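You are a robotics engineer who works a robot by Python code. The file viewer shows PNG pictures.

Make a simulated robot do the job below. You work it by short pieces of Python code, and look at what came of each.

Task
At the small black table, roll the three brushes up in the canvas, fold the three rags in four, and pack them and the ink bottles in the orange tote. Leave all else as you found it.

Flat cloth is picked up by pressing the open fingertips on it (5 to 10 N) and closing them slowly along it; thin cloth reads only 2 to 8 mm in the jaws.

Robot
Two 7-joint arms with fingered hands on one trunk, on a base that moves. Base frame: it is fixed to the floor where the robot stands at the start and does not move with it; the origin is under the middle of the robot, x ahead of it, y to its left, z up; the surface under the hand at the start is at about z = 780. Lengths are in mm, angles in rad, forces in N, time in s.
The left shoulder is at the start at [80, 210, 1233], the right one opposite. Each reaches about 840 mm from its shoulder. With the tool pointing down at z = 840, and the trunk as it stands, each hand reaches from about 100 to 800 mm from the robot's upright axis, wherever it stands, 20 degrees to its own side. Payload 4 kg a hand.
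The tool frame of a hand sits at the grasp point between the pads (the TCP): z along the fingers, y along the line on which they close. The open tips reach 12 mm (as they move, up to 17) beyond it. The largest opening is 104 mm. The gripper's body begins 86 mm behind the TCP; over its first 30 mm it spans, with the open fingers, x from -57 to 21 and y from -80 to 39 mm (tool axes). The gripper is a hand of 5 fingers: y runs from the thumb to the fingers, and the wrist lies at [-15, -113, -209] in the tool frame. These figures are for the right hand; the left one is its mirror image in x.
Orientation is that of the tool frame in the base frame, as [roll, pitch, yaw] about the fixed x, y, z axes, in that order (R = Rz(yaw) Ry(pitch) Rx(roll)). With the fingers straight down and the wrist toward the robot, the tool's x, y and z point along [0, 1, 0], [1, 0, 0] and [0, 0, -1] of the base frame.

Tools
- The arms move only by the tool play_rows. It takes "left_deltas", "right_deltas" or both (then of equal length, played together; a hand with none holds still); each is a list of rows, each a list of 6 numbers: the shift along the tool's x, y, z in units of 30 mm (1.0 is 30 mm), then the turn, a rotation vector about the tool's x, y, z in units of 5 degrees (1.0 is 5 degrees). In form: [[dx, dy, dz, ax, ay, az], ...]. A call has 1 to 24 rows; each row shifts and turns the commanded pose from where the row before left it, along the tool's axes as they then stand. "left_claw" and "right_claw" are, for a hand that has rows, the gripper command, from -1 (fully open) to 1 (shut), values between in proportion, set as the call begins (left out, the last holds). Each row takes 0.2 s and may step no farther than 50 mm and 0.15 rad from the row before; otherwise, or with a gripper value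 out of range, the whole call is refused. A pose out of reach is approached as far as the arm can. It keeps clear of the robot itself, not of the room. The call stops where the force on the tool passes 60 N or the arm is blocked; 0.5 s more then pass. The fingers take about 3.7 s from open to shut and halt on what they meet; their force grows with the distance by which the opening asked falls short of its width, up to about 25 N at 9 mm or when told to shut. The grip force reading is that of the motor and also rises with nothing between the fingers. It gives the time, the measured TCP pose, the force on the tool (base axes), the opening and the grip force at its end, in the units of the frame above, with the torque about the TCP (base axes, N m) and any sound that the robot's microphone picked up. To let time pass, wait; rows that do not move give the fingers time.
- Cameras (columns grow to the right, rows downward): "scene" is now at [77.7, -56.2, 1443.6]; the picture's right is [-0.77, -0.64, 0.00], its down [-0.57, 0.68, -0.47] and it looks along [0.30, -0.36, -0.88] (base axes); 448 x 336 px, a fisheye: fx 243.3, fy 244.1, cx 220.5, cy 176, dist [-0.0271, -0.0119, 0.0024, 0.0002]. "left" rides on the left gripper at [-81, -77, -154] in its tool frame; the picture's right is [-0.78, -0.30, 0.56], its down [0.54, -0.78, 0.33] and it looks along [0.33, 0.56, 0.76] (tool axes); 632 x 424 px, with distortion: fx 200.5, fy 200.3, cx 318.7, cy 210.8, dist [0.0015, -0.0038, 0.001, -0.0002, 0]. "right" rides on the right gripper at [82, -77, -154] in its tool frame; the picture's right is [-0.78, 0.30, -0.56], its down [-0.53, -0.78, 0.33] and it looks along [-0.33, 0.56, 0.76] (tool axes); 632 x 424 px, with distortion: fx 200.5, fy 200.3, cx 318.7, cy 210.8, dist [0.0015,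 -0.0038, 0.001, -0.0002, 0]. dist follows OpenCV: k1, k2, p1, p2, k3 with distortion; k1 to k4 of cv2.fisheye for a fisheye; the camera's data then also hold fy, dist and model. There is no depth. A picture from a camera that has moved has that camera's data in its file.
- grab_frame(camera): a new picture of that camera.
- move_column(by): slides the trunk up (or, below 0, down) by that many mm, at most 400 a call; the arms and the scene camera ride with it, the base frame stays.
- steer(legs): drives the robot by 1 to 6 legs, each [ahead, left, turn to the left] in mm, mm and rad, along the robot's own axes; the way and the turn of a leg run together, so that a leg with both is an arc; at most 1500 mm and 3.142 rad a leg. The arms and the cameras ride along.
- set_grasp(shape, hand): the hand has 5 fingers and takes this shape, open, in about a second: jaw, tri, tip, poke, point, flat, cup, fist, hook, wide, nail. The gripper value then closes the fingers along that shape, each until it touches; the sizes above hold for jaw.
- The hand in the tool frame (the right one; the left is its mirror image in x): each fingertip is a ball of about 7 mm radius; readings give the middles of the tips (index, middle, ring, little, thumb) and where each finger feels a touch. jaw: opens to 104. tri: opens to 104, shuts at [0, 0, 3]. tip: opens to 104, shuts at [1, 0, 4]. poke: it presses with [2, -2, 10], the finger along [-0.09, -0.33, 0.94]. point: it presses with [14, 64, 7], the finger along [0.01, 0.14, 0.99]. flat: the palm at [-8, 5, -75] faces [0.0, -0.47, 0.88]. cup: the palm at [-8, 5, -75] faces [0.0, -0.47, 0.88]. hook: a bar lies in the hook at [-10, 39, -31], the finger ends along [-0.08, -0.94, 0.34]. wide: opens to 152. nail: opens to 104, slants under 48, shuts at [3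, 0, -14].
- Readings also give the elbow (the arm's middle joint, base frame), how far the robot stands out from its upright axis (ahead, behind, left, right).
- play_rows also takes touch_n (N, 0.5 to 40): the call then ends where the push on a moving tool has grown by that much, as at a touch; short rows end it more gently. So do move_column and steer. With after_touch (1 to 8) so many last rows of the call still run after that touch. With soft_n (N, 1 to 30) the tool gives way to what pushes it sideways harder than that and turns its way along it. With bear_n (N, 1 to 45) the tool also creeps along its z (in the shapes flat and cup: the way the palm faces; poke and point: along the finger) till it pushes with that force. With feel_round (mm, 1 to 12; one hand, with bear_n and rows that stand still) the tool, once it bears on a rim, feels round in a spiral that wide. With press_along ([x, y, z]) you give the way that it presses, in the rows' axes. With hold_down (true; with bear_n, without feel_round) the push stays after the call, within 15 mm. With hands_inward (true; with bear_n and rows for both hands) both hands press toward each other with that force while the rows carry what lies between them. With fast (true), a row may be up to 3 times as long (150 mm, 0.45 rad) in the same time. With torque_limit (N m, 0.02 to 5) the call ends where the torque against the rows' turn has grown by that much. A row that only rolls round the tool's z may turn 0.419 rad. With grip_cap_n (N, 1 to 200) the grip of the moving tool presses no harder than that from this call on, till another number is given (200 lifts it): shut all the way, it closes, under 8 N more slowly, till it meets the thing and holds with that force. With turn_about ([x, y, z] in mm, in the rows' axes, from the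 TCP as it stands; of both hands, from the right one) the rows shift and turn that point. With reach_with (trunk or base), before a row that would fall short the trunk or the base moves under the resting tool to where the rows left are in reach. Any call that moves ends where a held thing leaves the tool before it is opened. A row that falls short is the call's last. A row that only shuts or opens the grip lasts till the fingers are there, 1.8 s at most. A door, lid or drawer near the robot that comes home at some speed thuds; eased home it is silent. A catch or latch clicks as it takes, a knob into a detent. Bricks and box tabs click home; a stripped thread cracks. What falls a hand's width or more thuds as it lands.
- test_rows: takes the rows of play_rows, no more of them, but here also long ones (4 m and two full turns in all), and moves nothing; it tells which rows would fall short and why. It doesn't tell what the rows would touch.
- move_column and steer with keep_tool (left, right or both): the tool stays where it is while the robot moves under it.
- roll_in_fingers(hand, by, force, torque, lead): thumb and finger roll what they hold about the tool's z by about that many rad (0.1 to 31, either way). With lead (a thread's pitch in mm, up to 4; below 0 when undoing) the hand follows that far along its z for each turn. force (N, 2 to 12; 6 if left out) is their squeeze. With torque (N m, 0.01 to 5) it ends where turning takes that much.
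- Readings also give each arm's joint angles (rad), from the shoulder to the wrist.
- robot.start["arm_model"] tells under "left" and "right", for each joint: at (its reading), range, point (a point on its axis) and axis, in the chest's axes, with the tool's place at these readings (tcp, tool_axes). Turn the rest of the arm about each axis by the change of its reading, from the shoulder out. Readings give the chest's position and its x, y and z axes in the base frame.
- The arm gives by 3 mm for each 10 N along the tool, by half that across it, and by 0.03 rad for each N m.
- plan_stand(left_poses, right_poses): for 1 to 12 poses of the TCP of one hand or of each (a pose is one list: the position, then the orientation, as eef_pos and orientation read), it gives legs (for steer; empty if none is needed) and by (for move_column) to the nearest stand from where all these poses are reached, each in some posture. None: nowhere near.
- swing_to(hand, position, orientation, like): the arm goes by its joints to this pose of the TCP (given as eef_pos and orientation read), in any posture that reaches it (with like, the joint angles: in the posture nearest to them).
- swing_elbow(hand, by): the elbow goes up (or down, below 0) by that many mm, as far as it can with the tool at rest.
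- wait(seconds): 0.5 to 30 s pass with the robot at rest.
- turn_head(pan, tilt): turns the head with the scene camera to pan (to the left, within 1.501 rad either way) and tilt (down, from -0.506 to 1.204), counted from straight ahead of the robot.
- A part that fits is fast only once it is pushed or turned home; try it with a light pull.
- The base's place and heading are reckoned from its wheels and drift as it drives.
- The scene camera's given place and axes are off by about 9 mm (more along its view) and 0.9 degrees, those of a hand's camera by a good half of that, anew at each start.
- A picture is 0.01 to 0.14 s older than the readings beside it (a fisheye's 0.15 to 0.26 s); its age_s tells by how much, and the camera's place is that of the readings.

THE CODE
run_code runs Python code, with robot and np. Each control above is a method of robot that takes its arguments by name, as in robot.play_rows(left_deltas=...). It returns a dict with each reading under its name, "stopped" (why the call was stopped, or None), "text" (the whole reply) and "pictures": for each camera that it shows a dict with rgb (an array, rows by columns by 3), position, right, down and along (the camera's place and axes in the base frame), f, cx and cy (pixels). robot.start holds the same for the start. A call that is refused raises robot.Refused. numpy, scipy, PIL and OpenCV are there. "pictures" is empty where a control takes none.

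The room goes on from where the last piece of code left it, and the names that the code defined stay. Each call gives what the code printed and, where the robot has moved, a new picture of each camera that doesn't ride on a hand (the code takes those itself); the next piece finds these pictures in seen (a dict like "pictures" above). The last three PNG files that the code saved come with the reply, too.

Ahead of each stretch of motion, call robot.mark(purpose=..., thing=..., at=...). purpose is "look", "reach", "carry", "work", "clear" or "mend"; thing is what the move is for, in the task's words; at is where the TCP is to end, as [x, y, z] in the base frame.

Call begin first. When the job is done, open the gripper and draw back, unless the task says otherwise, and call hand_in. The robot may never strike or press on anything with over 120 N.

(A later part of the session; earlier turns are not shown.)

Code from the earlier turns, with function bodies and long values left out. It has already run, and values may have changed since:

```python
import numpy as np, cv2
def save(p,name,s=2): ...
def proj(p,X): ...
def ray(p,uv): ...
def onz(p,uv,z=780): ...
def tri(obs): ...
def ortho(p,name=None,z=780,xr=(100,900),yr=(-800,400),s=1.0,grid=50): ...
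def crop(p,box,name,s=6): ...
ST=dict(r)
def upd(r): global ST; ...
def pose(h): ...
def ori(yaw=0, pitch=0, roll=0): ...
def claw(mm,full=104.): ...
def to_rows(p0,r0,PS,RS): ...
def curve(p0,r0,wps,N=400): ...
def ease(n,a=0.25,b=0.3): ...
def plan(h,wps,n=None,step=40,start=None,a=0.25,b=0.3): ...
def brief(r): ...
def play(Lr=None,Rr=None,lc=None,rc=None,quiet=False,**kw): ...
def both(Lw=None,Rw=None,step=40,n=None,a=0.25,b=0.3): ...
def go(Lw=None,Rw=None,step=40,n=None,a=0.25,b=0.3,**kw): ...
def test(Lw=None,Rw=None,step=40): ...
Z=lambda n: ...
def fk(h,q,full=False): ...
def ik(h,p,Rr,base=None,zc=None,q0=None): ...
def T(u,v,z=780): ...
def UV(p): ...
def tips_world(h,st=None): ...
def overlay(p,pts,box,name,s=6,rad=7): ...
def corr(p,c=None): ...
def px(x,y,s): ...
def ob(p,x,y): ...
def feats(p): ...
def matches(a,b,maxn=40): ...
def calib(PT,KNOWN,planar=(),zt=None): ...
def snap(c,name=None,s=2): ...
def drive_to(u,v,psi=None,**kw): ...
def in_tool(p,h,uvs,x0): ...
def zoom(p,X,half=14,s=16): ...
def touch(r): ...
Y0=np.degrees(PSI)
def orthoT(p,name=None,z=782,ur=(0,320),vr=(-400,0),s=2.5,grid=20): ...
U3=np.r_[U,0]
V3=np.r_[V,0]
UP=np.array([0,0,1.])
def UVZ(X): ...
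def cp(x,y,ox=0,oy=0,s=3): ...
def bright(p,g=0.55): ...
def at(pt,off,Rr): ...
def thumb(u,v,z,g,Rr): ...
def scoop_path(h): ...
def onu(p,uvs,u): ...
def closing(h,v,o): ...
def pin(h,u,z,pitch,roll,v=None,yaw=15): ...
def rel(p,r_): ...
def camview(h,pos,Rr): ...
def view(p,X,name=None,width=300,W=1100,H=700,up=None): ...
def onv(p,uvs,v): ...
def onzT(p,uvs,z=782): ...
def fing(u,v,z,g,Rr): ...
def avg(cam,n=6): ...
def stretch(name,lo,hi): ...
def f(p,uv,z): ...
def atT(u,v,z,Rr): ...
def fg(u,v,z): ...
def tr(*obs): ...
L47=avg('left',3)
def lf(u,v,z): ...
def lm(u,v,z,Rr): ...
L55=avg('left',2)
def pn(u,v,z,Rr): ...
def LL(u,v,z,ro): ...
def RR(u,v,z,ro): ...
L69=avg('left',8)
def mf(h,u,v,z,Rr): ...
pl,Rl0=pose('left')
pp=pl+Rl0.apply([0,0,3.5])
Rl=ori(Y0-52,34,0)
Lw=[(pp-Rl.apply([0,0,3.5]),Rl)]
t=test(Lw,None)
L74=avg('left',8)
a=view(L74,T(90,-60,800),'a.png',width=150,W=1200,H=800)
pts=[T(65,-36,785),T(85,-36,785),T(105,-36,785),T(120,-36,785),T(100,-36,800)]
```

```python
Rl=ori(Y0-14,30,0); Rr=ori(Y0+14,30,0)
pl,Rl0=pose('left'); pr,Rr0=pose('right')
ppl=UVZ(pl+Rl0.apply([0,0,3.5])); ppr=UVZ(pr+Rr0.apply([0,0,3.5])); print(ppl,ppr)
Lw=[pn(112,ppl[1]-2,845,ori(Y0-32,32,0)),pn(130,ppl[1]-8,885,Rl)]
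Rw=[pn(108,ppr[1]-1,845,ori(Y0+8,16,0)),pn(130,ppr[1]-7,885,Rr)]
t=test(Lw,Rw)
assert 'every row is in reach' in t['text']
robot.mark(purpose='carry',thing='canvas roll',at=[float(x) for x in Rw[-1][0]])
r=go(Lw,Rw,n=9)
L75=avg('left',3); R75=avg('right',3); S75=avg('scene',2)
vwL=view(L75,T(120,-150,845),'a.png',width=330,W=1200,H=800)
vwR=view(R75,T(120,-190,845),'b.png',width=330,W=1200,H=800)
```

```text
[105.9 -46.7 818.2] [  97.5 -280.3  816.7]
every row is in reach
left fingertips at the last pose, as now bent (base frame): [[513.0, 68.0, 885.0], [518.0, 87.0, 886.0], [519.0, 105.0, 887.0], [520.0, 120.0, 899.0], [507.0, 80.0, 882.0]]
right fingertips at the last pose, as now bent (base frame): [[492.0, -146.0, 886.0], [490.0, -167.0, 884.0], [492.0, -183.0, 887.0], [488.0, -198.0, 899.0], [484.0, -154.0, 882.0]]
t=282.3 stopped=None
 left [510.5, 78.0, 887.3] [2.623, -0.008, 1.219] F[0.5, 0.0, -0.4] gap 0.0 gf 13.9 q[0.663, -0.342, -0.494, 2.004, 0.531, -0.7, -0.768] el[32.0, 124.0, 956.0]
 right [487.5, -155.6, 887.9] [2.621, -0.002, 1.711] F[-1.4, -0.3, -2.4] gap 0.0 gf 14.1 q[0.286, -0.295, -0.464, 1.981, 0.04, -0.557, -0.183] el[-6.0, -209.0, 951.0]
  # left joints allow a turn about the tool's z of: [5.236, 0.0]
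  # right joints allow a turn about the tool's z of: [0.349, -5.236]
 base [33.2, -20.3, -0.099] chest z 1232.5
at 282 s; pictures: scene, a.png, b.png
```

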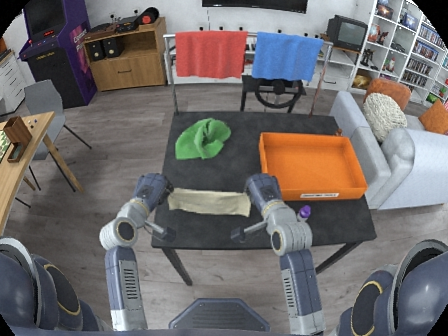

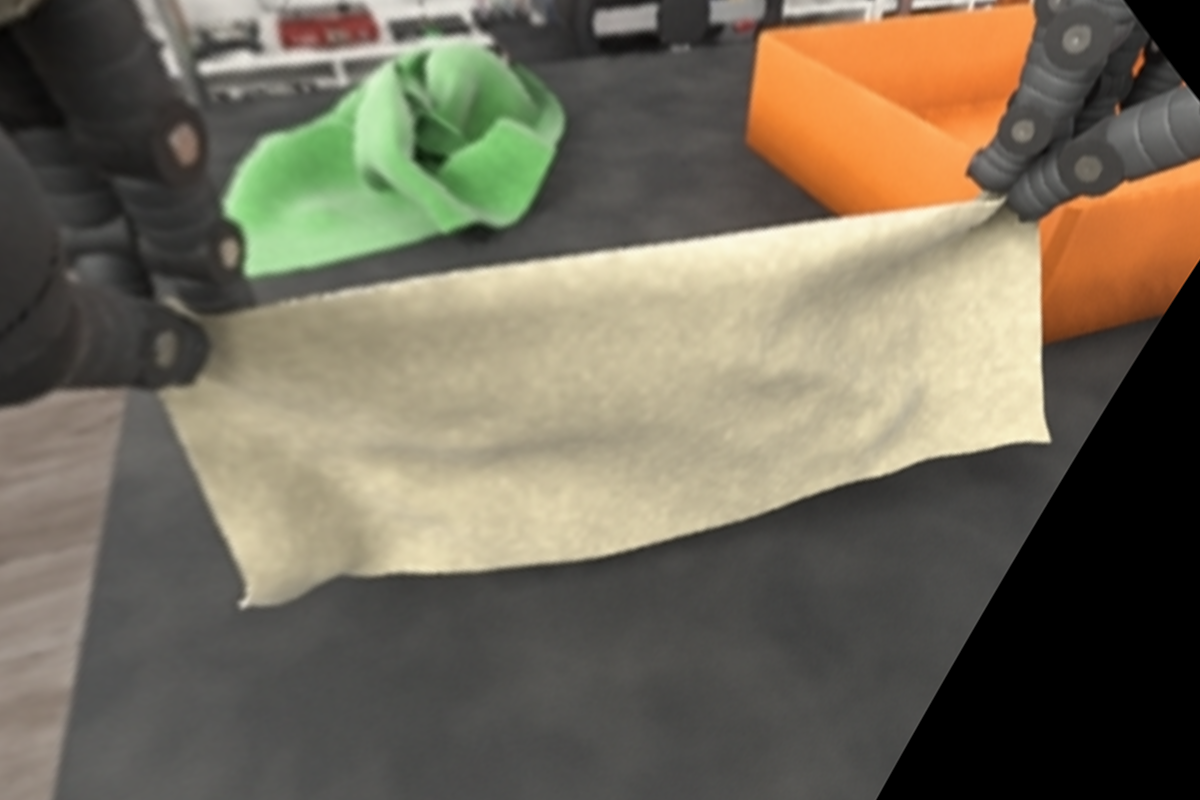

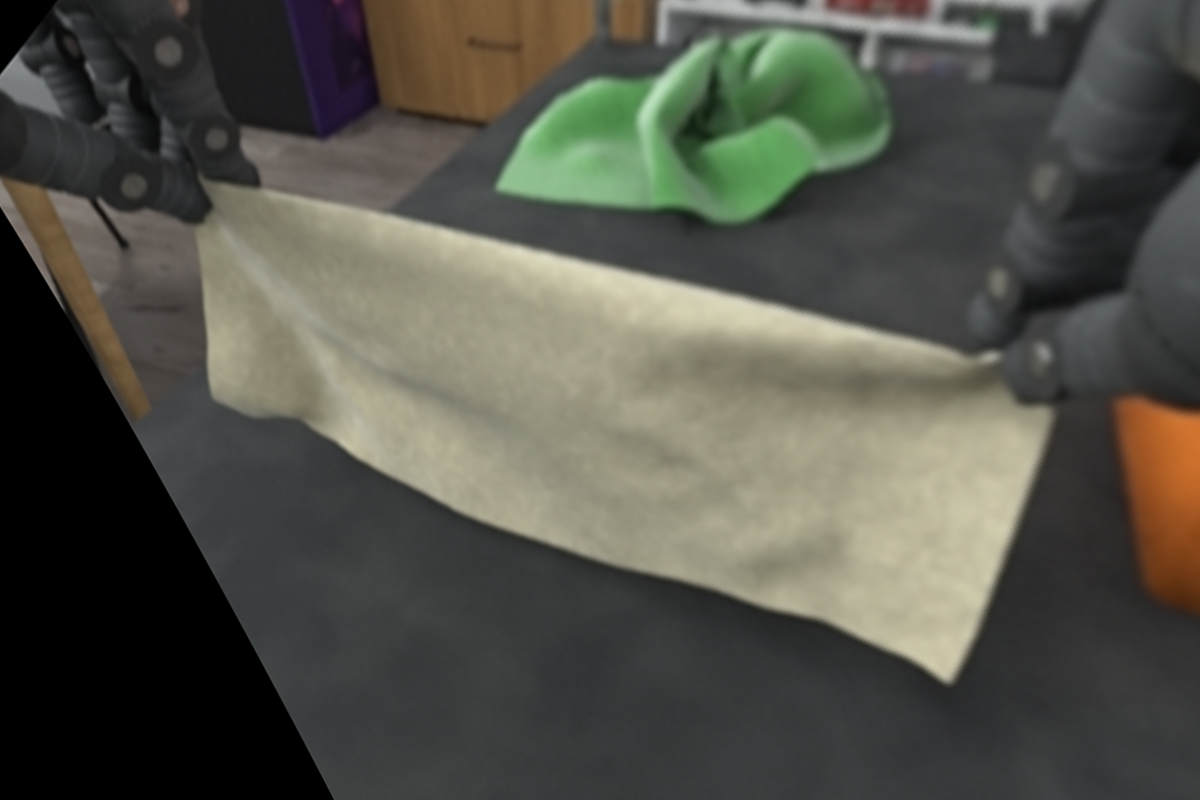

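```python
print('L corner',tr((vwL,(243,603)),(vwR,(212,398))),'R corner',tr((vwL,(1048,441)),(vwR,(950,684))))
print('notch',tr((vwL,(345,575)),(vwR,(303,420))))
for uv in [(480,570),(600,557),(750,520),(900,470)]: print(np.round(np.ravel(onu(vwL,uv,118))))
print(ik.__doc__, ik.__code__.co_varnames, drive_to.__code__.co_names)
b=np.r_[T(-185,-290)[:2],np.radians(Y0)]
for h,v,yw in (('left',-362,-14),('right',-594,14)):
    for (u,z,pi) in ((500,870,30),(460,830,30),(515,797,-15)):
        Rr=ori(Y0+yw-(12 if h=='left' else 18),pi,0)
        print(h,u,z,pi,ik(h,T(u,v,z),Rr,base=b))
```

```text
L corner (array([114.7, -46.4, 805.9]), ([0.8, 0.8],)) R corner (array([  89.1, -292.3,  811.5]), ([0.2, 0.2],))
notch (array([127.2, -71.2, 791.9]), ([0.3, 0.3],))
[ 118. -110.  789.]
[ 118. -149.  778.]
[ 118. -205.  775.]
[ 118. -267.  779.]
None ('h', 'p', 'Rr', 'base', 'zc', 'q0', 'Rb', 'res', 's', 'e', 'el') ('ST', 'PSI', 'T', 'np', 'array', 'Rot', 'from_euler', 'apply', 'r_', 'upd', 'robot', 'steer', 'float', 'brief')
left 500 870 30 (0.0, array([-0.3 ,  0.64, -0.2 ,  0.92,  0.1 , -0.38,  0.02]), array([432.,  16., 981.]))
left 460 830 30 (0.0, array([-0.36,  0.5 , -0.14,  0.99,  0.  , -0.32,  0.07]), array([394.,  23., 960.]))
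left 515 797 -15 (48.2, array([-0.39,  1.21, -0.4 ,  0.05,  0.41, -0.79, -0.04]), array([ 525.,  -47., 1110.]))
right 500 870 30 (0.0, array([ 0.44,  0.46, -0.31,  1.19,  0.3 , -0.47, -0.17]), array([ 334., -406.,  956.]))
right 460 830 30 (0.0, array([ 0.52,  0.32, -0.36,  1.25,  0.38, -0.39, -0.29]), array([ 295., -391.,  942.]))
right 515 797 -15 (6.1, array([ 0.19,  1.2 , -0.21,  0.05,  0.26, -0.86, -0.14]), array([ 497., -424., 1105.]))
at 282 s; pictures: none, as the robot has not moved
```

```python
Rl=ori(Y0-14,20,0); Rr=ori(Y0+14,20,0)
Lw=[pn(138,-55,925,Rl),pn(175,-56,968,Rl)]; Rw=[pn(138,-287.5,925,Rr),pn(175,-288.5,968,Rr)]
t=test(Lw,Rw)
assert 'every row is in reach' in t['text']
robot.mark(purpose='carry',thing='canvas roll',at=[float(x) for x in T(500,-590,797)])
r=go(Lw,Rw,n=6,quiet=True)
r=drive_to(-175,-390)
print(np.round(UVZ(pose('left')[0])),np.round(UVZ(pose('right')[0])),ST['stands out'])
S76=avg('scene',4); L76=avg('left',2); R76=avg('right',2)
orthoT(S76,'c.png',z=780,ur=(200,640),vr=(-780,-200),s=1.8)
save(R76,'b.png') if False else None
```

```text
every row is in reach
left fingertips at the last pose, as now bent (base frame): [[558.0, 62.0, 969.0], [564.0, 82.0, 969.0], [565.0, 99.0, 972.0], [568.0, 114.0, 983.0], [552.0, 74.0, 967.0]]
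right fingertips at the last pose, as now bent (base frame): [[536.0, -150.0, 969.0], [534.0, -171.0, 968.0], [537.0, -186.0, 971.0], [535.0, -202.0, 983.0], [528.0, -159.0, 966.0]]
t=286.9 stopped=None
 left [698.0, -131.5, 972.4] [2.791, 0.003, 1.229] F[-0.2, -0.4, -0.4] gap 0.0 gf 14.1 q[0.632, 0.215, -0.723, 2.053, 0.232, -1.21, -0.052] el[313.0, 10.0, 936.0]
 right [675.3, -363.4, 971.8] [2.796, 0.0, 1.721] F[0.3, -0.1, -1.7] gap 0.0 gf 14.3 q[0.269, 0.225, -0.576, 2.025, 0.026, -1.222, 0.12] el[281.0, -473.0, 936.0]
 base [181.6, -229.8, -0.097] chest z 1232.5
[ 335. -244.  972.] [ 336. -477.  972.] [540.0, 270.0, 300.0, 290.0]
at 288 s; pictures: scene, c.png
```

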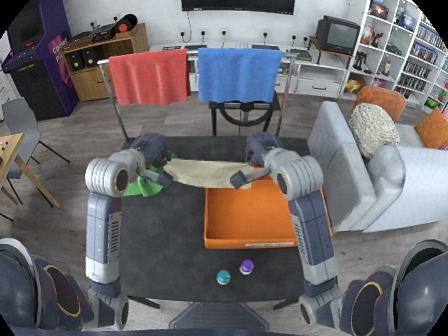

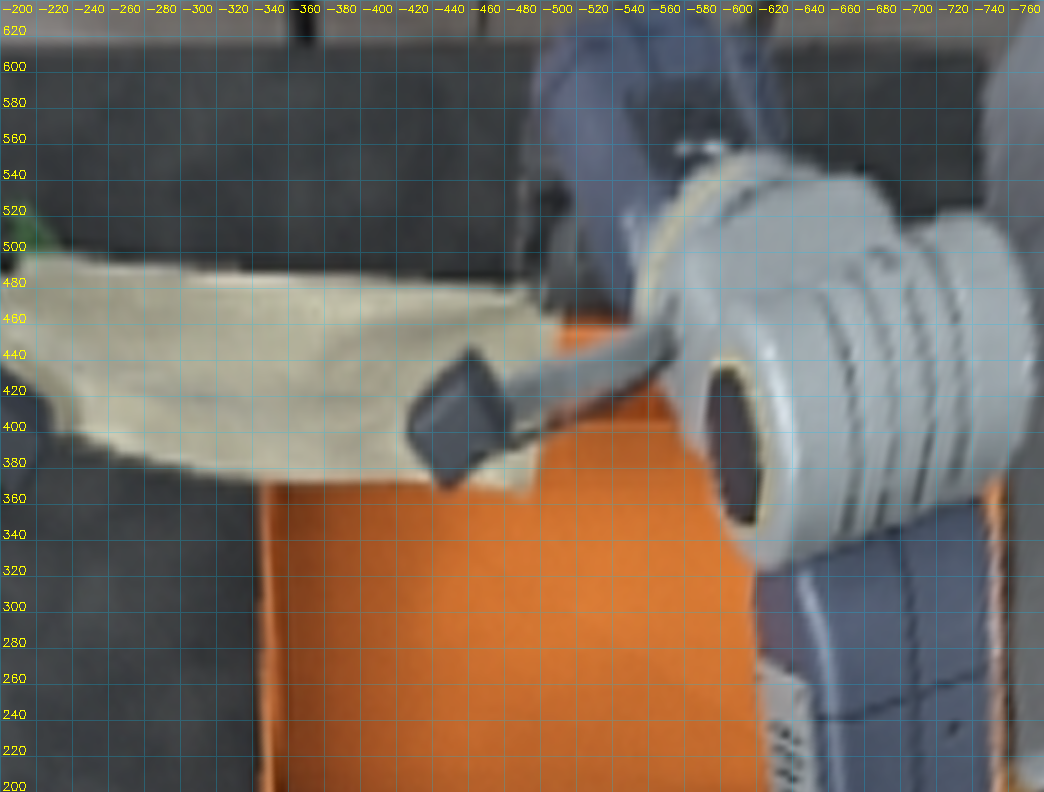

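```python
vl,vr_=-362,-594.5
def LR(u,z,pi,yw=14): return pn(u,vl,z,ori(Y0-yw,pi,0)), pn(u,vr_,z,ori(Y0+yw,pi,0))
A0=(pn(450,-320,962,ori(Y0-14,26,0)),pn(450,-552.5,962,ori(Y0+14,26,0)))
W=[A0,LR(540,915,32),LR(560,878,34)]
W2=[LR(535,858,34),LR(503,840,30),LR(497,824,22)]
W3=[LR(515,816,8),LR(535,798,-8)]
t=test([w[0] for w in W+W2+W3],[w[1] for w in W+W2+W3])
assert 'every row is in reach' in t['text']
robot.mark(purpose='carry',thing='canvas roll',at=[float(x) for x in W3[-1][1][0]])
r=go([w[0] for w in W],[w[1] for w in W],n=12,quiet=True)
L77=avg('left',2); R77=avg('right',2)
vwL=view(L77,T(540,-460,825),'a.png',width=330,W=1100,H=600)
r=go([w[0] for w in W2],[w[1] for w in W2],n=9)
L78=avg('left',3); R78=avg('right',3)
vwL=view(L78,T(490,-460,800),'b.png',width=330,W=1100,H=600)
vwR=view(R78,T(490,-500,800),'c.png',width=330,W=1100,H=600)
```

```text
left hand would fall short: row 20 (row 20: joint 4 at its end (1 is at the shoulder); short by 3.0 mm and 0.017 rad; the last pose is in reach with the trunk moved by -50.0 mm; with reach_with the robot looks for a place from which the rows are in reach)
left fingertips at the last pose, as now bent (base frame): [[886.0, -279.0, 796.0], [892.0, -259.0, 798.0], [894.0, -242.0, 802.0], [903.0, -229.0, 814.0], [880.0, -267.0, 800.0]]
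right fingertips at the last pose, as now bent (base frame): [[864.0, -491.0, 797.0], [862.0, -512.0, 798.0], [866.0, -527.0, 801.0], [871.0, -542.0, 814.0], [856.0, -501.0, 799.0]]
Traceback (most recent call last):
  File "code118", line 8, in <module>
    assert 'every row is in reach' in t['text']
           ^^^^^^^^^^^^^^^^^^^^^^^^^^^^^^^^^^^^
AssertionError
at 288 s; pictures: scene
```

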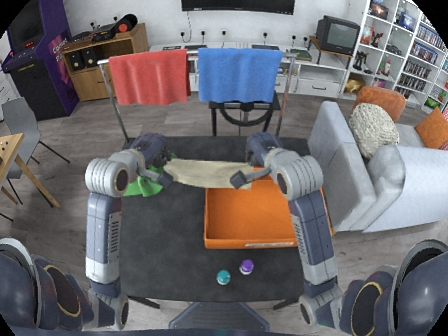

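```python
W=[A0,LR(535,915,32),LR(555,878,34)]
W2=[LR(530,858,34),LR(500,840,29),LR(494,824,21)]
W3=[LR(510,816,10),LR(528,798,0)]
t=test([w[0] for w in W+W2+W3],[w[1] for w in W+W2+W3])
assert 'every row is in reach' in t['text']
robot.mark(purpose='carry',thing='canvas roll',at=[float(x) for x in W3[-1][1][0]])
r=go([w[0] for w in W],[w[1] for w in W],n=12,quiet=True)
L77=avg('left',2); R77=avg('right',2)
vwL=view(L77,T(540,-460,825),'a.png',width=330,W=1100,H=600)
r=go([w[0] for w in W2],[w[1] for w in W2],n=9)
L78=avg('left',3); R78=avg('right',3)
vwL=view(L78,T(490,-460,800),'b.png',width=330,W=1100,H=600)
vwR=view(R78,T(490,-500,800),'c.png',width=330,W=1100,H=600)
```

```text
every row is in reach
left fingertips at the last pose, as now bent (base frame): [[879.0, -278.0, 797.0], [885.0, -259.0, 798.0], [887.0, -241.0, 802.0], [894.0, -228.0, 814.0], [872.0, -266.0, 799.0]]
right fingertips at the last pose, as now bent (base frame): [[857.0, -491.0, 798.0], [855.0, -511.0, 798.0], [858.0, -527.0, 801.0], [862.0, -541.0, 814.0], [848.0, -500.0, 798.0]]
t=295.6 stopped=None
 left [842.7, -264.4, 827.3] [2.777, 0.0, 1.23] F[-0.3, 1.2, -0.5] gap 0.0 gf 14.2 q[0.093, 0.585, -0.693, 1.068, -0.042, -0.581, 0.48] el[430.0, -14.0, 974.0]
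 right [819.0, -495.9, 827.8] [2.775, 0.0, 1.714] F[-0.2, 0.4, 1.2] gap 0.0 gf 14.4 q[0.419, 0.482, -0.468, 1.154, 0.553, -0.616, -0.408] el[341.0, -513.0, 958.0]
  # left joints allow a turn about the tool's z of: [1.571, -1.745]
  # right joints allow a turn about the tool's z of: [2.443, -1.571]
 base [181.7, -229.8, -0.097] chest z 1232.4
at 296 s; pictures: scene, a.png, b.png, c.png
```

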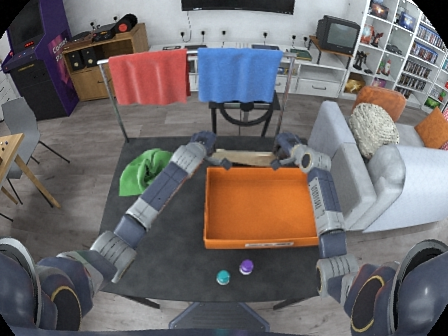

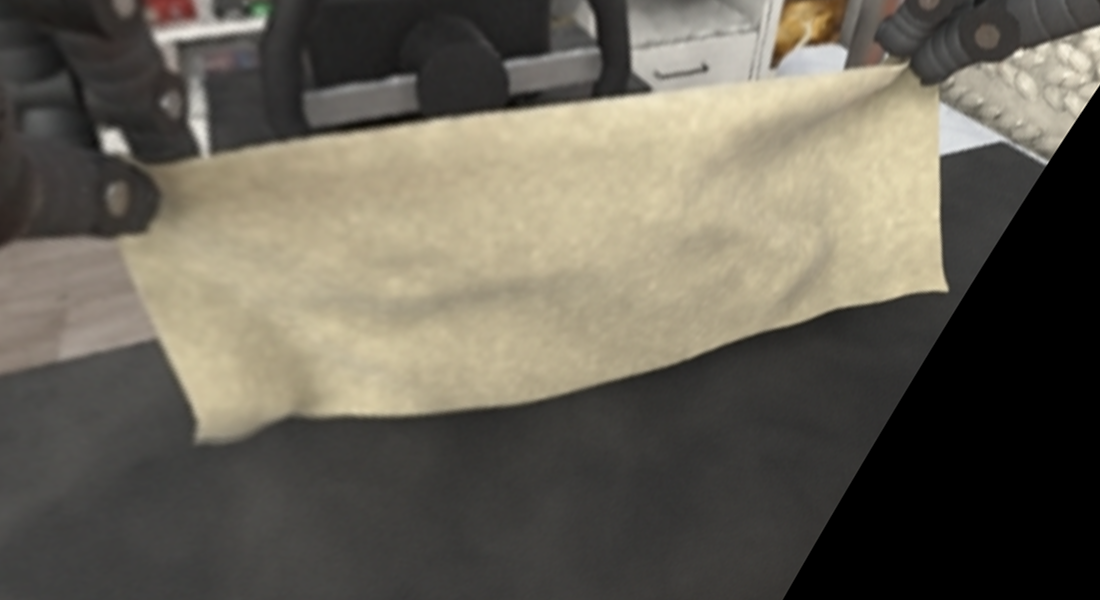

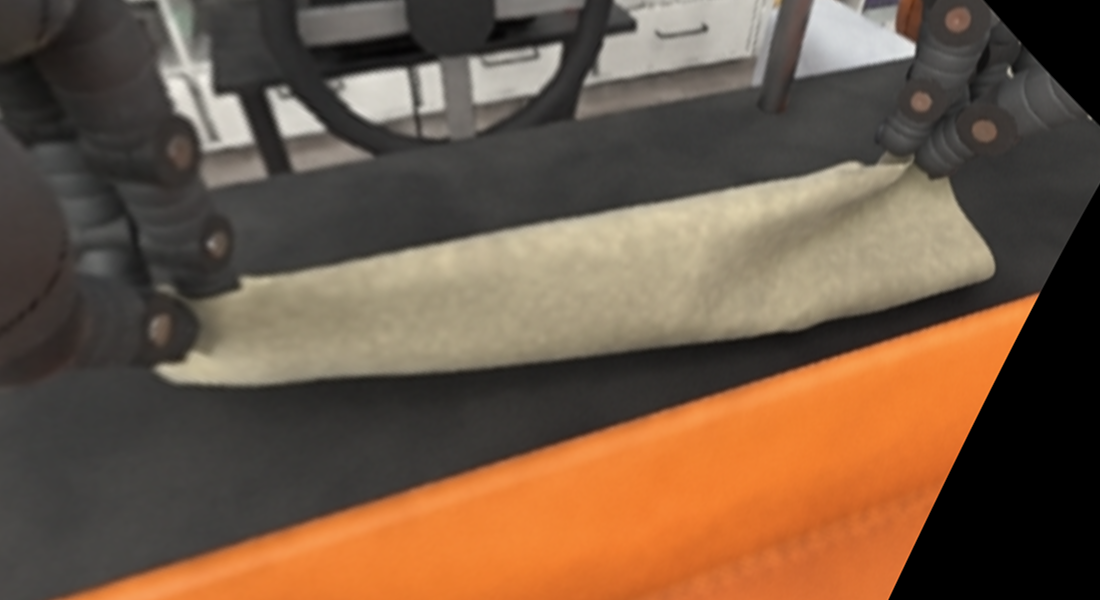

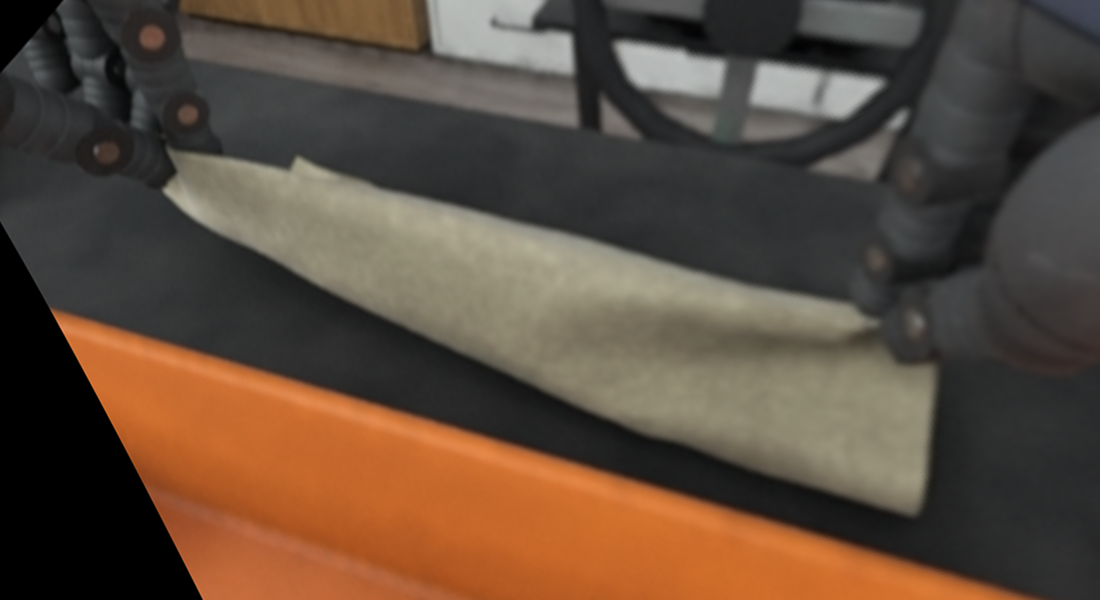

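```python
W3=[LR(510,814,10),LR(529,796,1)]
r=go([w[0] for w in W3],[w[1] for w in W3],n=7,quiet=True)
print(ST['left_wrist_force'],ST['right_wrist_force'])
pl,Rl0=pose('left'); pr,Rr0=pose('right')
robot.mark(purpose='clear',thing='canvas roll',at=[float(x) for x in pr+UP*55])
Lw=[(pl+UP*5+V3*3,None),(pl+UP*22+V3*16,None),(pl+UP*50+V3*35-U3*10,ori(Y0-22,10,0))]
Rw=[(pr+UP*5-V3*3,None),(pr+UP*22-V3*12,None),(pr+UP*55-V3*16-U3*10,ori(Y0+14,8,0))]
r=go(Lw,Rw,n=10,lc=claw(24),rc=claw(24),a=0.5)
L79=avg('left',3); R79=avg('right',3); S79=avg('scene',3)
vwL=view(L79,T(510,-460,790),'a.png',width=330,W=1200,H=600)
vwR=view(R79,T(510,-500,790),'b.png',width=330,W=1200,H=600)
orthoT(S79,'c.png',z=795,ur=(380,620),vr=(-760,-300),s=2.4)
```

```text
[-0.5, 0.4, 3.7] [-2.8, 0.4, -0.8]
t=300.1 stopped=None
 left [872.1, -231.6, 849.4] [2.971, 0.0, 1.089] F[0.4, 1.1, -0.1] gap 25.4 gf 0.0 q[0.147, 0.808, -0.691, 0.913, 0.483, -0.768, -0.009] el[483.0, -3.0, 1015.0]
 right [844.3, -514.4, 854.9] [3.006, 0.002, 1.712] F[0.9, 1.5, -0.9] gap 22.9 gf 0.0 q[0.36, 0.756, -0.487, 0.97, 0.506, -0.894, -0.255] el[407.0, -538.0, 1003.0]
  # left joints allow a turn about the tool's z of: [0.873, -1.571]
  # right joints allow a turn about the tool's z of: [1.745, -0.873]
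 base [181.7, -229.8, -0.097] chest z 1233.3
at 300 s; pictures: scene, a.png, b.png, c.png
```

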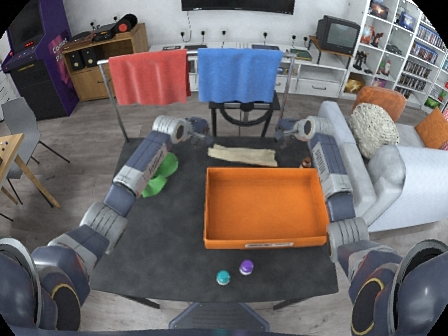

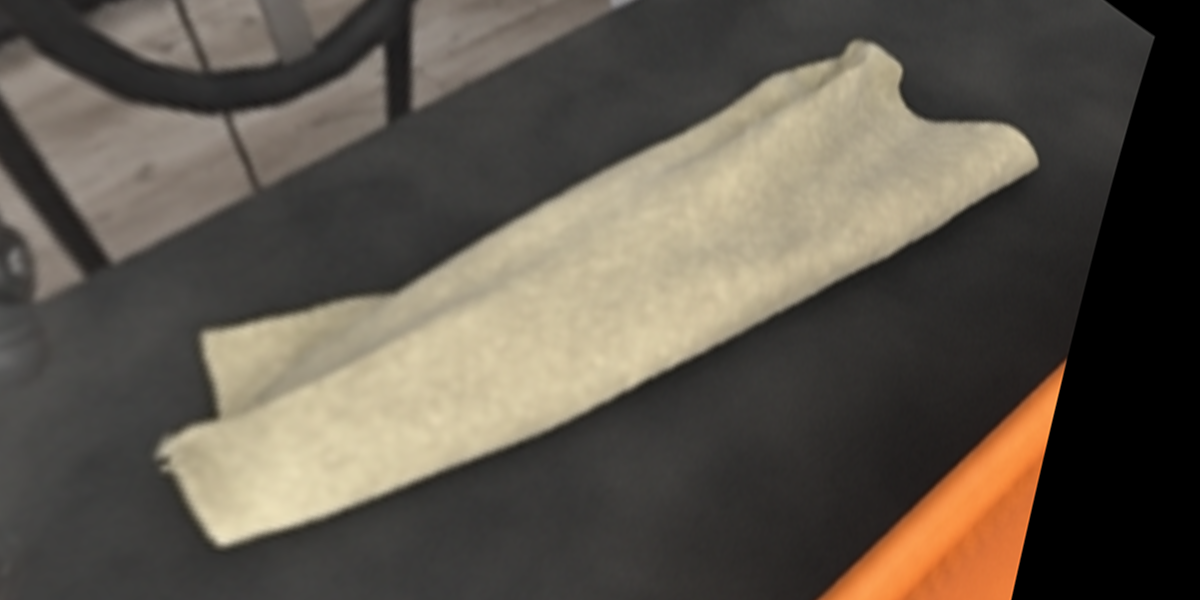

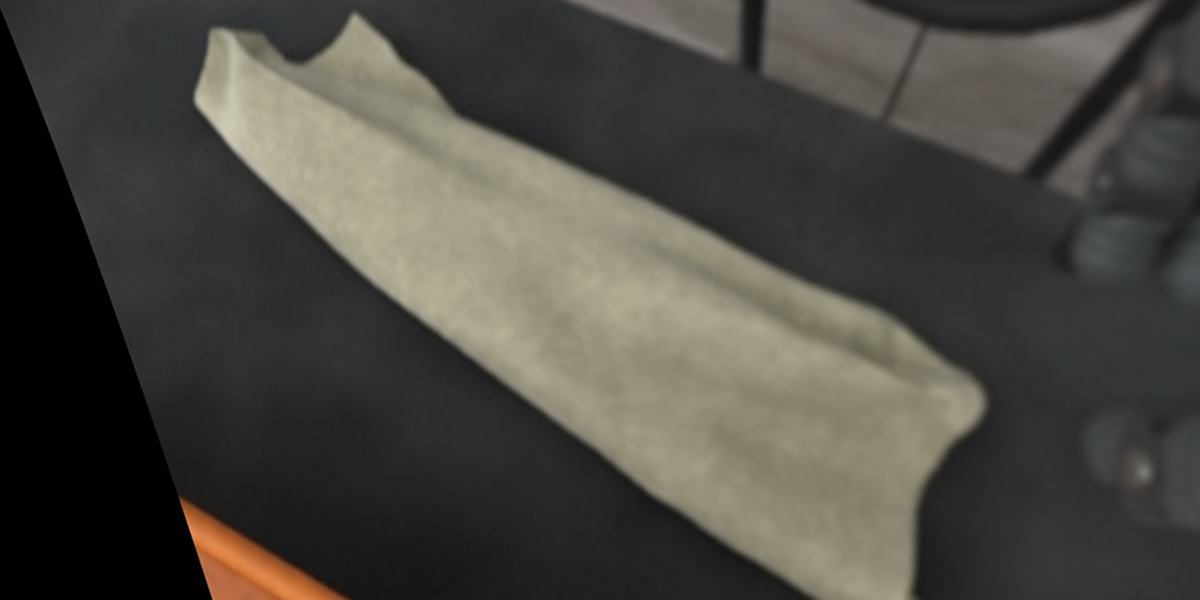

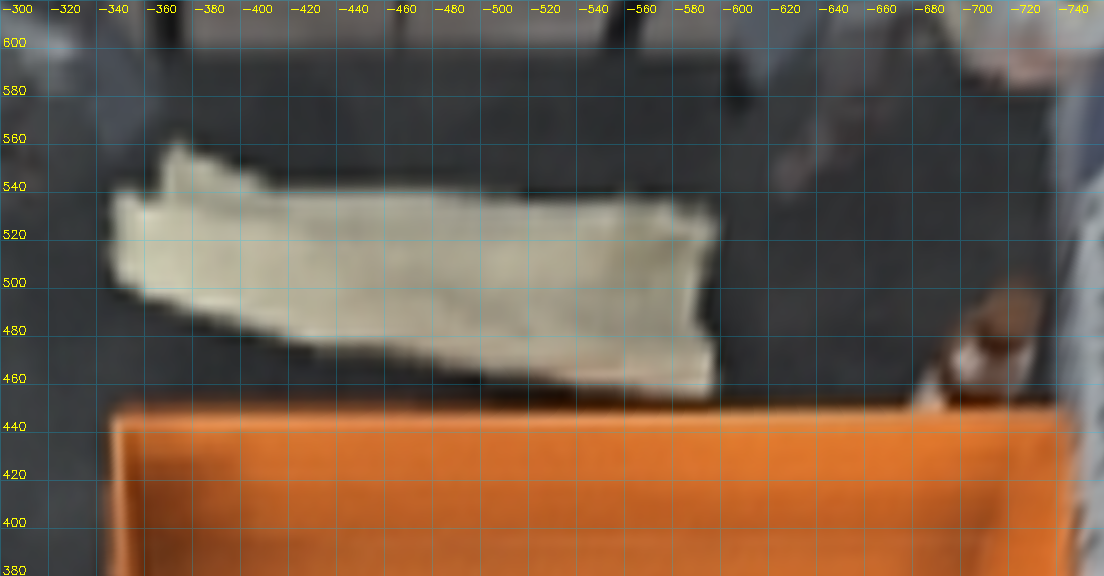

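```python
S80=avg('scene',10); L80=avg('left',5); R80=avg('right',5)
a=view(S80,T(590,-310,1060),'a.png',width=700,W=1400,H=620)
b=view(L80,T(590,-310,1060),'b.png',width=700,W=1200,H=700)
c=view(S80,T(450,-120,790),'c.png',width=330,W=900,H=800)
print(UVZ(S80['position']),UVZ(L80['position']),UVZ(R80['position']))
```

```text
[ -63.9 -399.2 1470.6] [ 394.9 -362.7  985.5] [ 406.  -557.4 1004.5]
at 300 s; pictures: a.png, b.png, c.png
```

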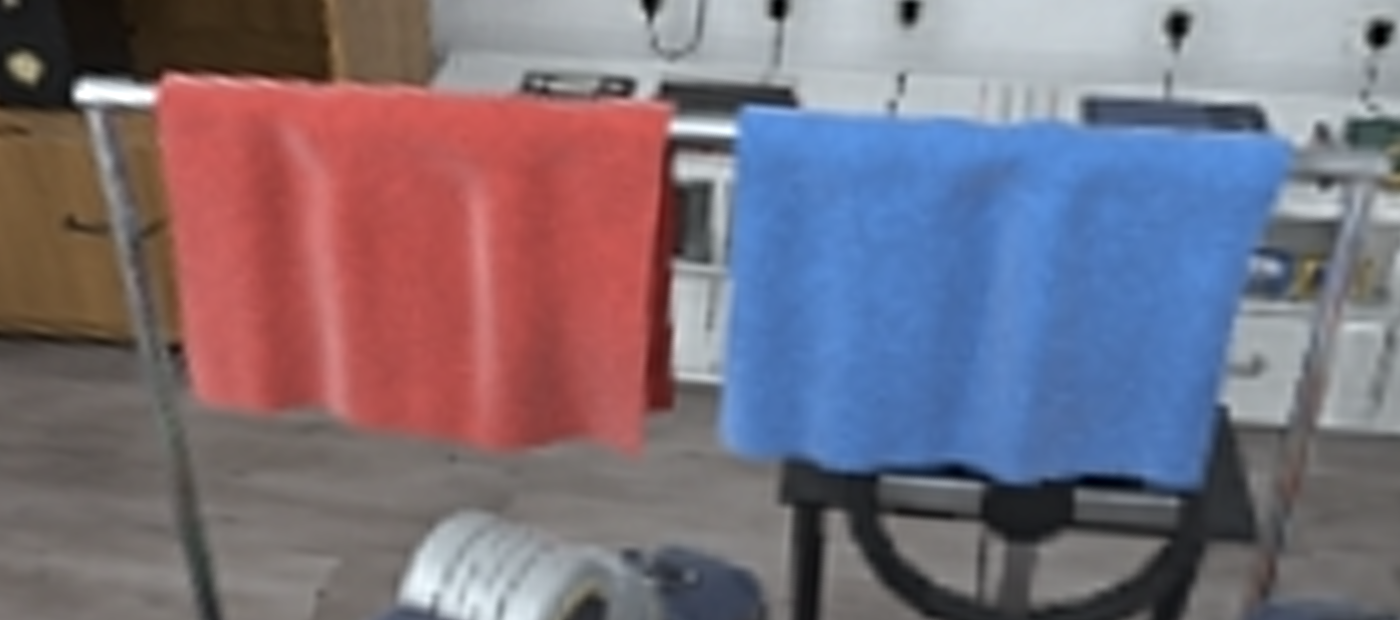

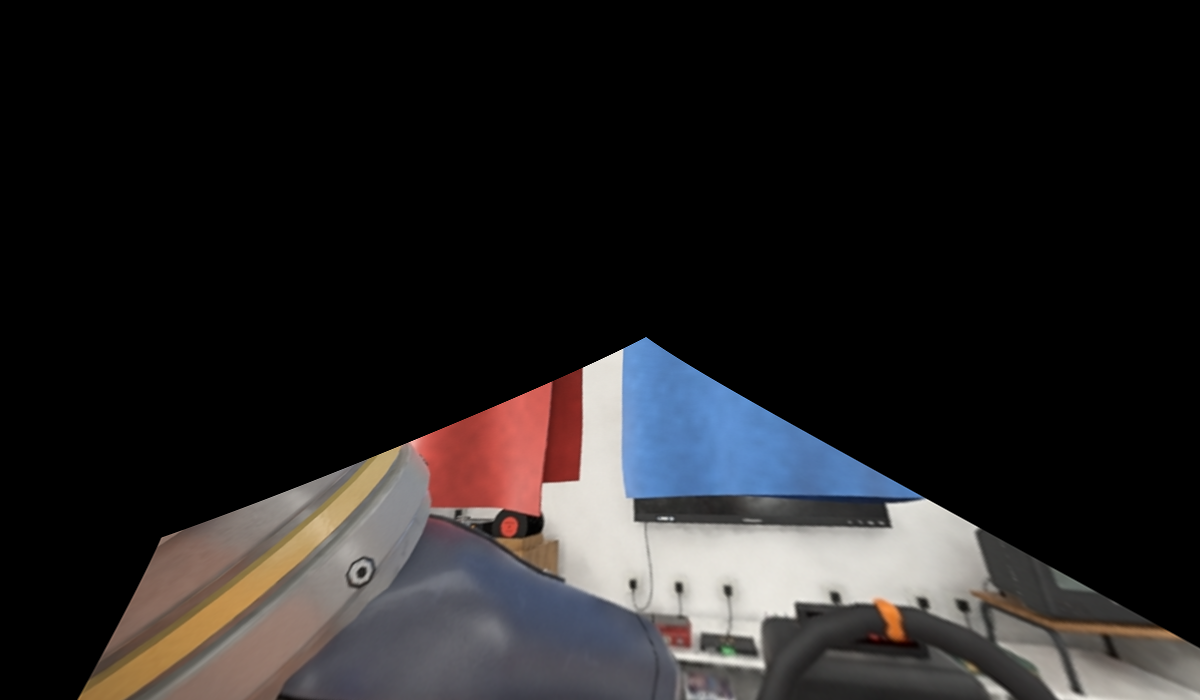

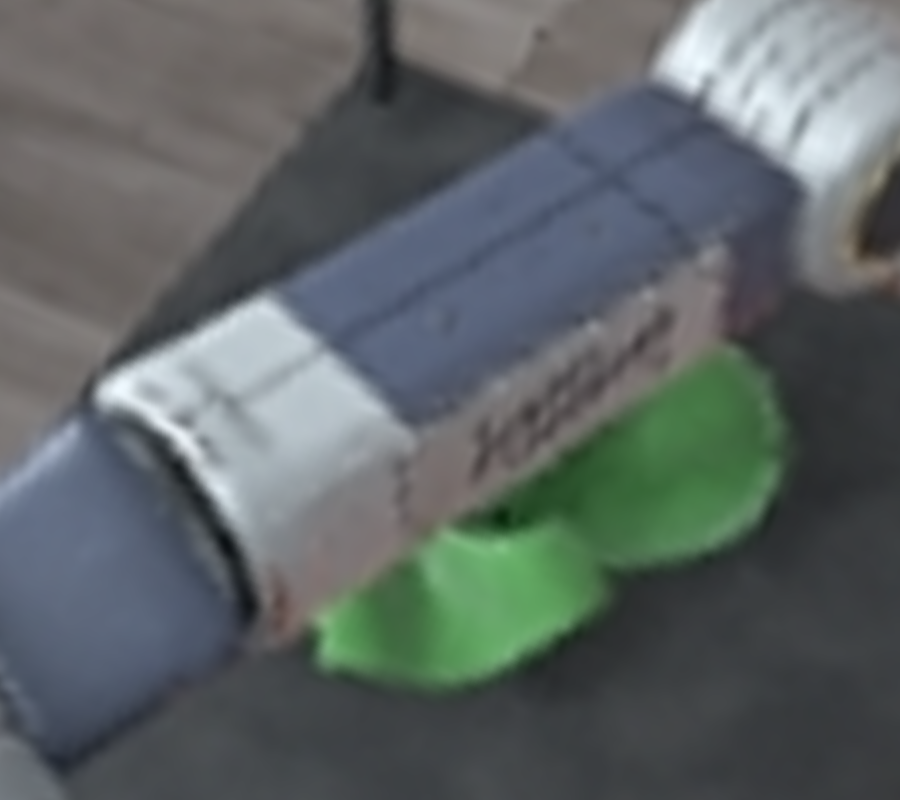

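```python
for n,uv in [('red TL',(162,78)),('red TR',(668,104)),('red BL',(197,400)),('red BR',(640,453)),('red back BR',(672,405)),('blue TL',(742,108)),('blue TR',(1292,142)),('blue BL',(722,445)),('blue BR',(1203,489)),('rail L',(78,92)),('rail R',(1385,165))]:
    print(n,[np.round(np.ravel(onu(a,uv,u_))) for u_ in (570,590,610)])
print('red BR',tr((a,(640,453)),(b,(540,514))),'red back BR',tr((a,(672,405)),(b,(580,479))),'blue BL',tr((a,(724,447)),(b,(627,497))))
d=view(L55,T(590,-310,1060),'a.png',width=700,W=1400,H=620)
e=view(L69,T(590,-310,1060),'b.png',width=700,W=1400,H=620)
g_=view(L47,T(590,-310,1060),'c.png',width=900,W=1400,H=900)
```

```text
red TL [array([ 570.,  -59., 1179.]), array([ 590.,  -48., 1170.]), array([ 610.,  -38., 1160.])]
red TR [array([ 570., -298., 1180.]), array([ 590., -295., 1171.]), array([ 610., -292., 1162.])]
red BL [array([570., -43., 994.]), array([590., -32., 978.]), array([610., -20., 963.])]
red BR [array([ 570., -281.,  983.]), array([ 590., -278.,  967.]), array([ 610., -274.,  952.])]
red back BR [array([ 570., -298., 1015.]), array([ 590., -295., 1000.]), array([ 610., -292.,  986.])]
blue TL [array([ 570., -332., 1180.]), array([ 590., -330., 1171.]), array([ 610., -327., 1162.])]
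blue TR [array([ 570., -569., 1179.]), array([ 590., -575., 1170.]), array([ 610., -580., 1161.])]
blue BL [array([ 570., -324.,  992.]), array([ 590., -322.,  977.]), array([ 610., -319.,  962.])]
blue BR [array([ 570., -564.,  989.]), array([ 590., -569.,  974.]), array([ 610., -574.,  959.])]
rail L [array([ 570.,  -15., 1169.]), array([ 590.,   -3., 1160.]), array([ 610.,    9., 1150.])]
rail R [array([ 570., -610., 1171.]), array([ 590., -616., 1161.]), array([ 610., -623., 1152.])]
red BR (array([ 584.5, -279.2,  972. ]), ([0.6, 0.6],)) red back BR (array([ 606. , -293.3,  989.2]), ([0.6, 0.6],)) blue BL (array([ 584.3, -324.3,  980.4]), ([0.8, 0.8],))
at 300 s; pictures: a.png, b.png, c.png
```

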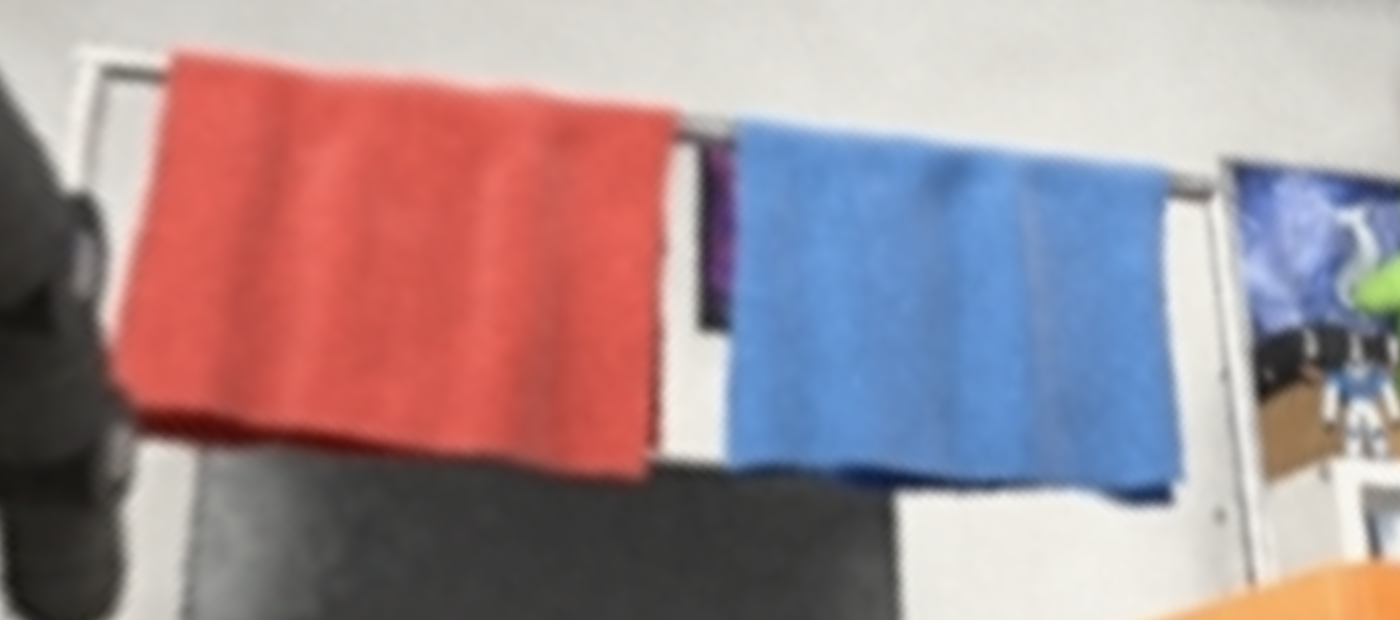

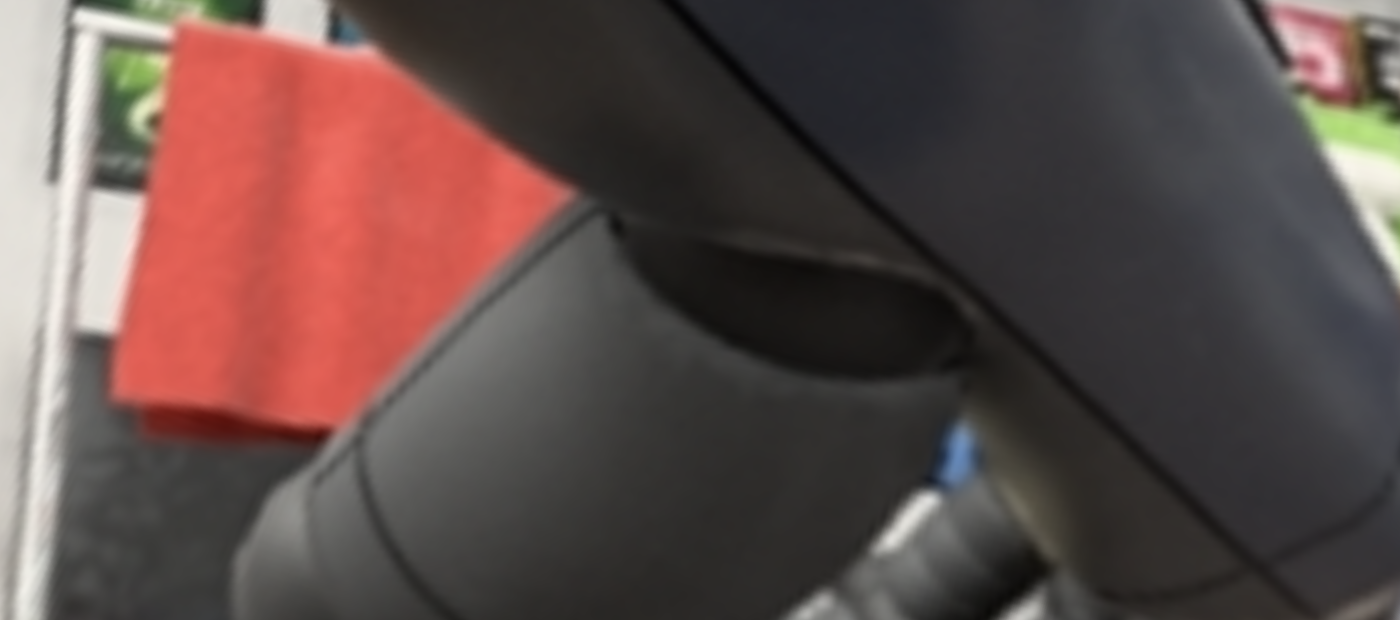

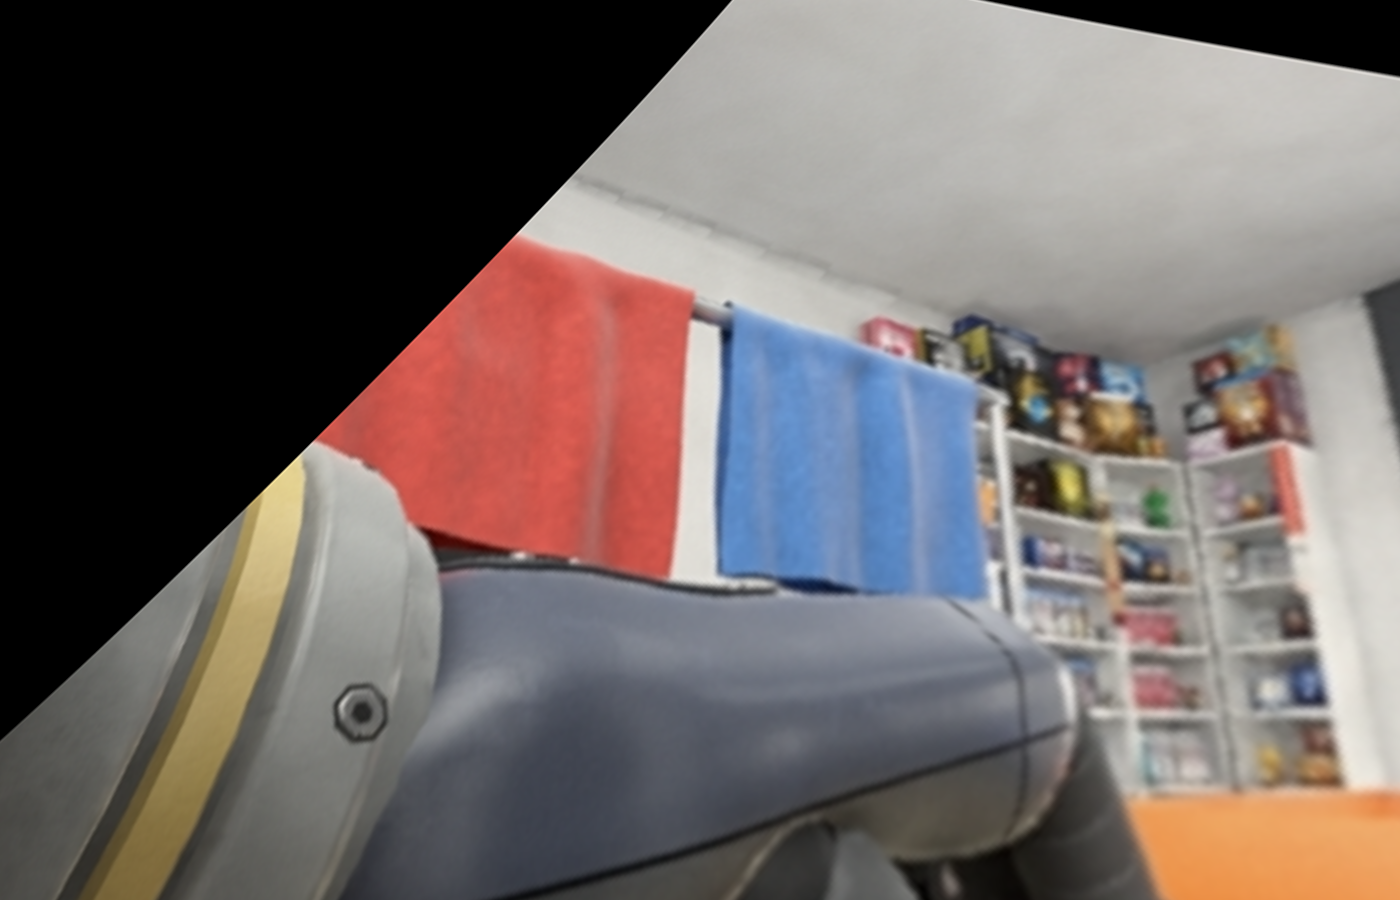

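```python
RlH=ori(Y0-5,25,-8); RrH=ori(Y0+5,25,8)
Lw=[(T(455,-335,930),ori(Y0-15,15,-3)),(T(455,-342,1130),RlH),(T(520,-346,1218),RlH),(T(574,-346,1208),RlH)]
Rw=[(T(455,-590,930),ori(Y0+12,15,3)),(T(455,-566,1130),RrH),(T(520,-560,1218),RrH),(T(574,-560,1208),RrH)]
t=test(Lw,Rw)
assert 'every row is in reach' in t['text']
robot.mark(purpose='reach',thing='blue rag',at=[float(x) for x in Rw[-1][0]])
r=go(Lw,Rw,n=17,lc=claw(48),rc=claw(48))
L81=avg('left',3); R81=avg('right',3); S81=avg('scene',3)
a=view(L81,T(595,-360,1158),'a.png',width=260,W=1100,H=700)
b=view(R81,T(595,-550,1158),'b.png',width=260,W=1100,H=700)
print(UVZ(L81['position']),UVZ(R81['position']))
```

```text
every row is in reach
left fingertips at the last pose, as now bent (base frame): [[942.0, -266.0, 1214.0], [945.0, -250.0, 1211.0], [947.0, -232.0, 1213.0], [946.0, -216.0, 1222.0], [907.0, -256.0, 1197.0]]
right fingertips at the last pose, as now bent (base frame): [[922.0, -465.0, 1214.0], [921.0, -482.0, 1211.0], [920.0, -499.0, 1211.0], [917.0, -515.0, 1222.0], [886.0, -468.0, 1197.0]]
t=304.0 stopped=None
 left [924.6, -257.3, 1208.7] [2.704, 0.136, 1.384] F[1.8, -0.3, 0.6] gap 48.2 gf 0.1 q[-0.012, 1.335, -0.457, 1.04, 0.246, -1.215, 0.452] el[565.0, -49.0, 1146.0]
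 right [903.4, -470.1, 1207.9] [2.706, -0.141, 1.564] F[-1.1, 0.4, -1.7] gap 46.7 gf 0.0 q[0.206, 1.278, -0.33, 1.122, 0.398, -1.244, 0.194] el[505.0, -534.0, 1128.0]
  # left joints allow a turn about the tool's z of: [1.222, -1.222]
  # right joints allow a turn about the tool's z of: [1.571, -1.222]
 base [181.7, -229.8, -0.097] chest z 1233.2
[ 435.2 -399.6 1323.3] [ 431.3 -512.  1332.1]
at 304 s; pictures: scene, a.png, b.png
```

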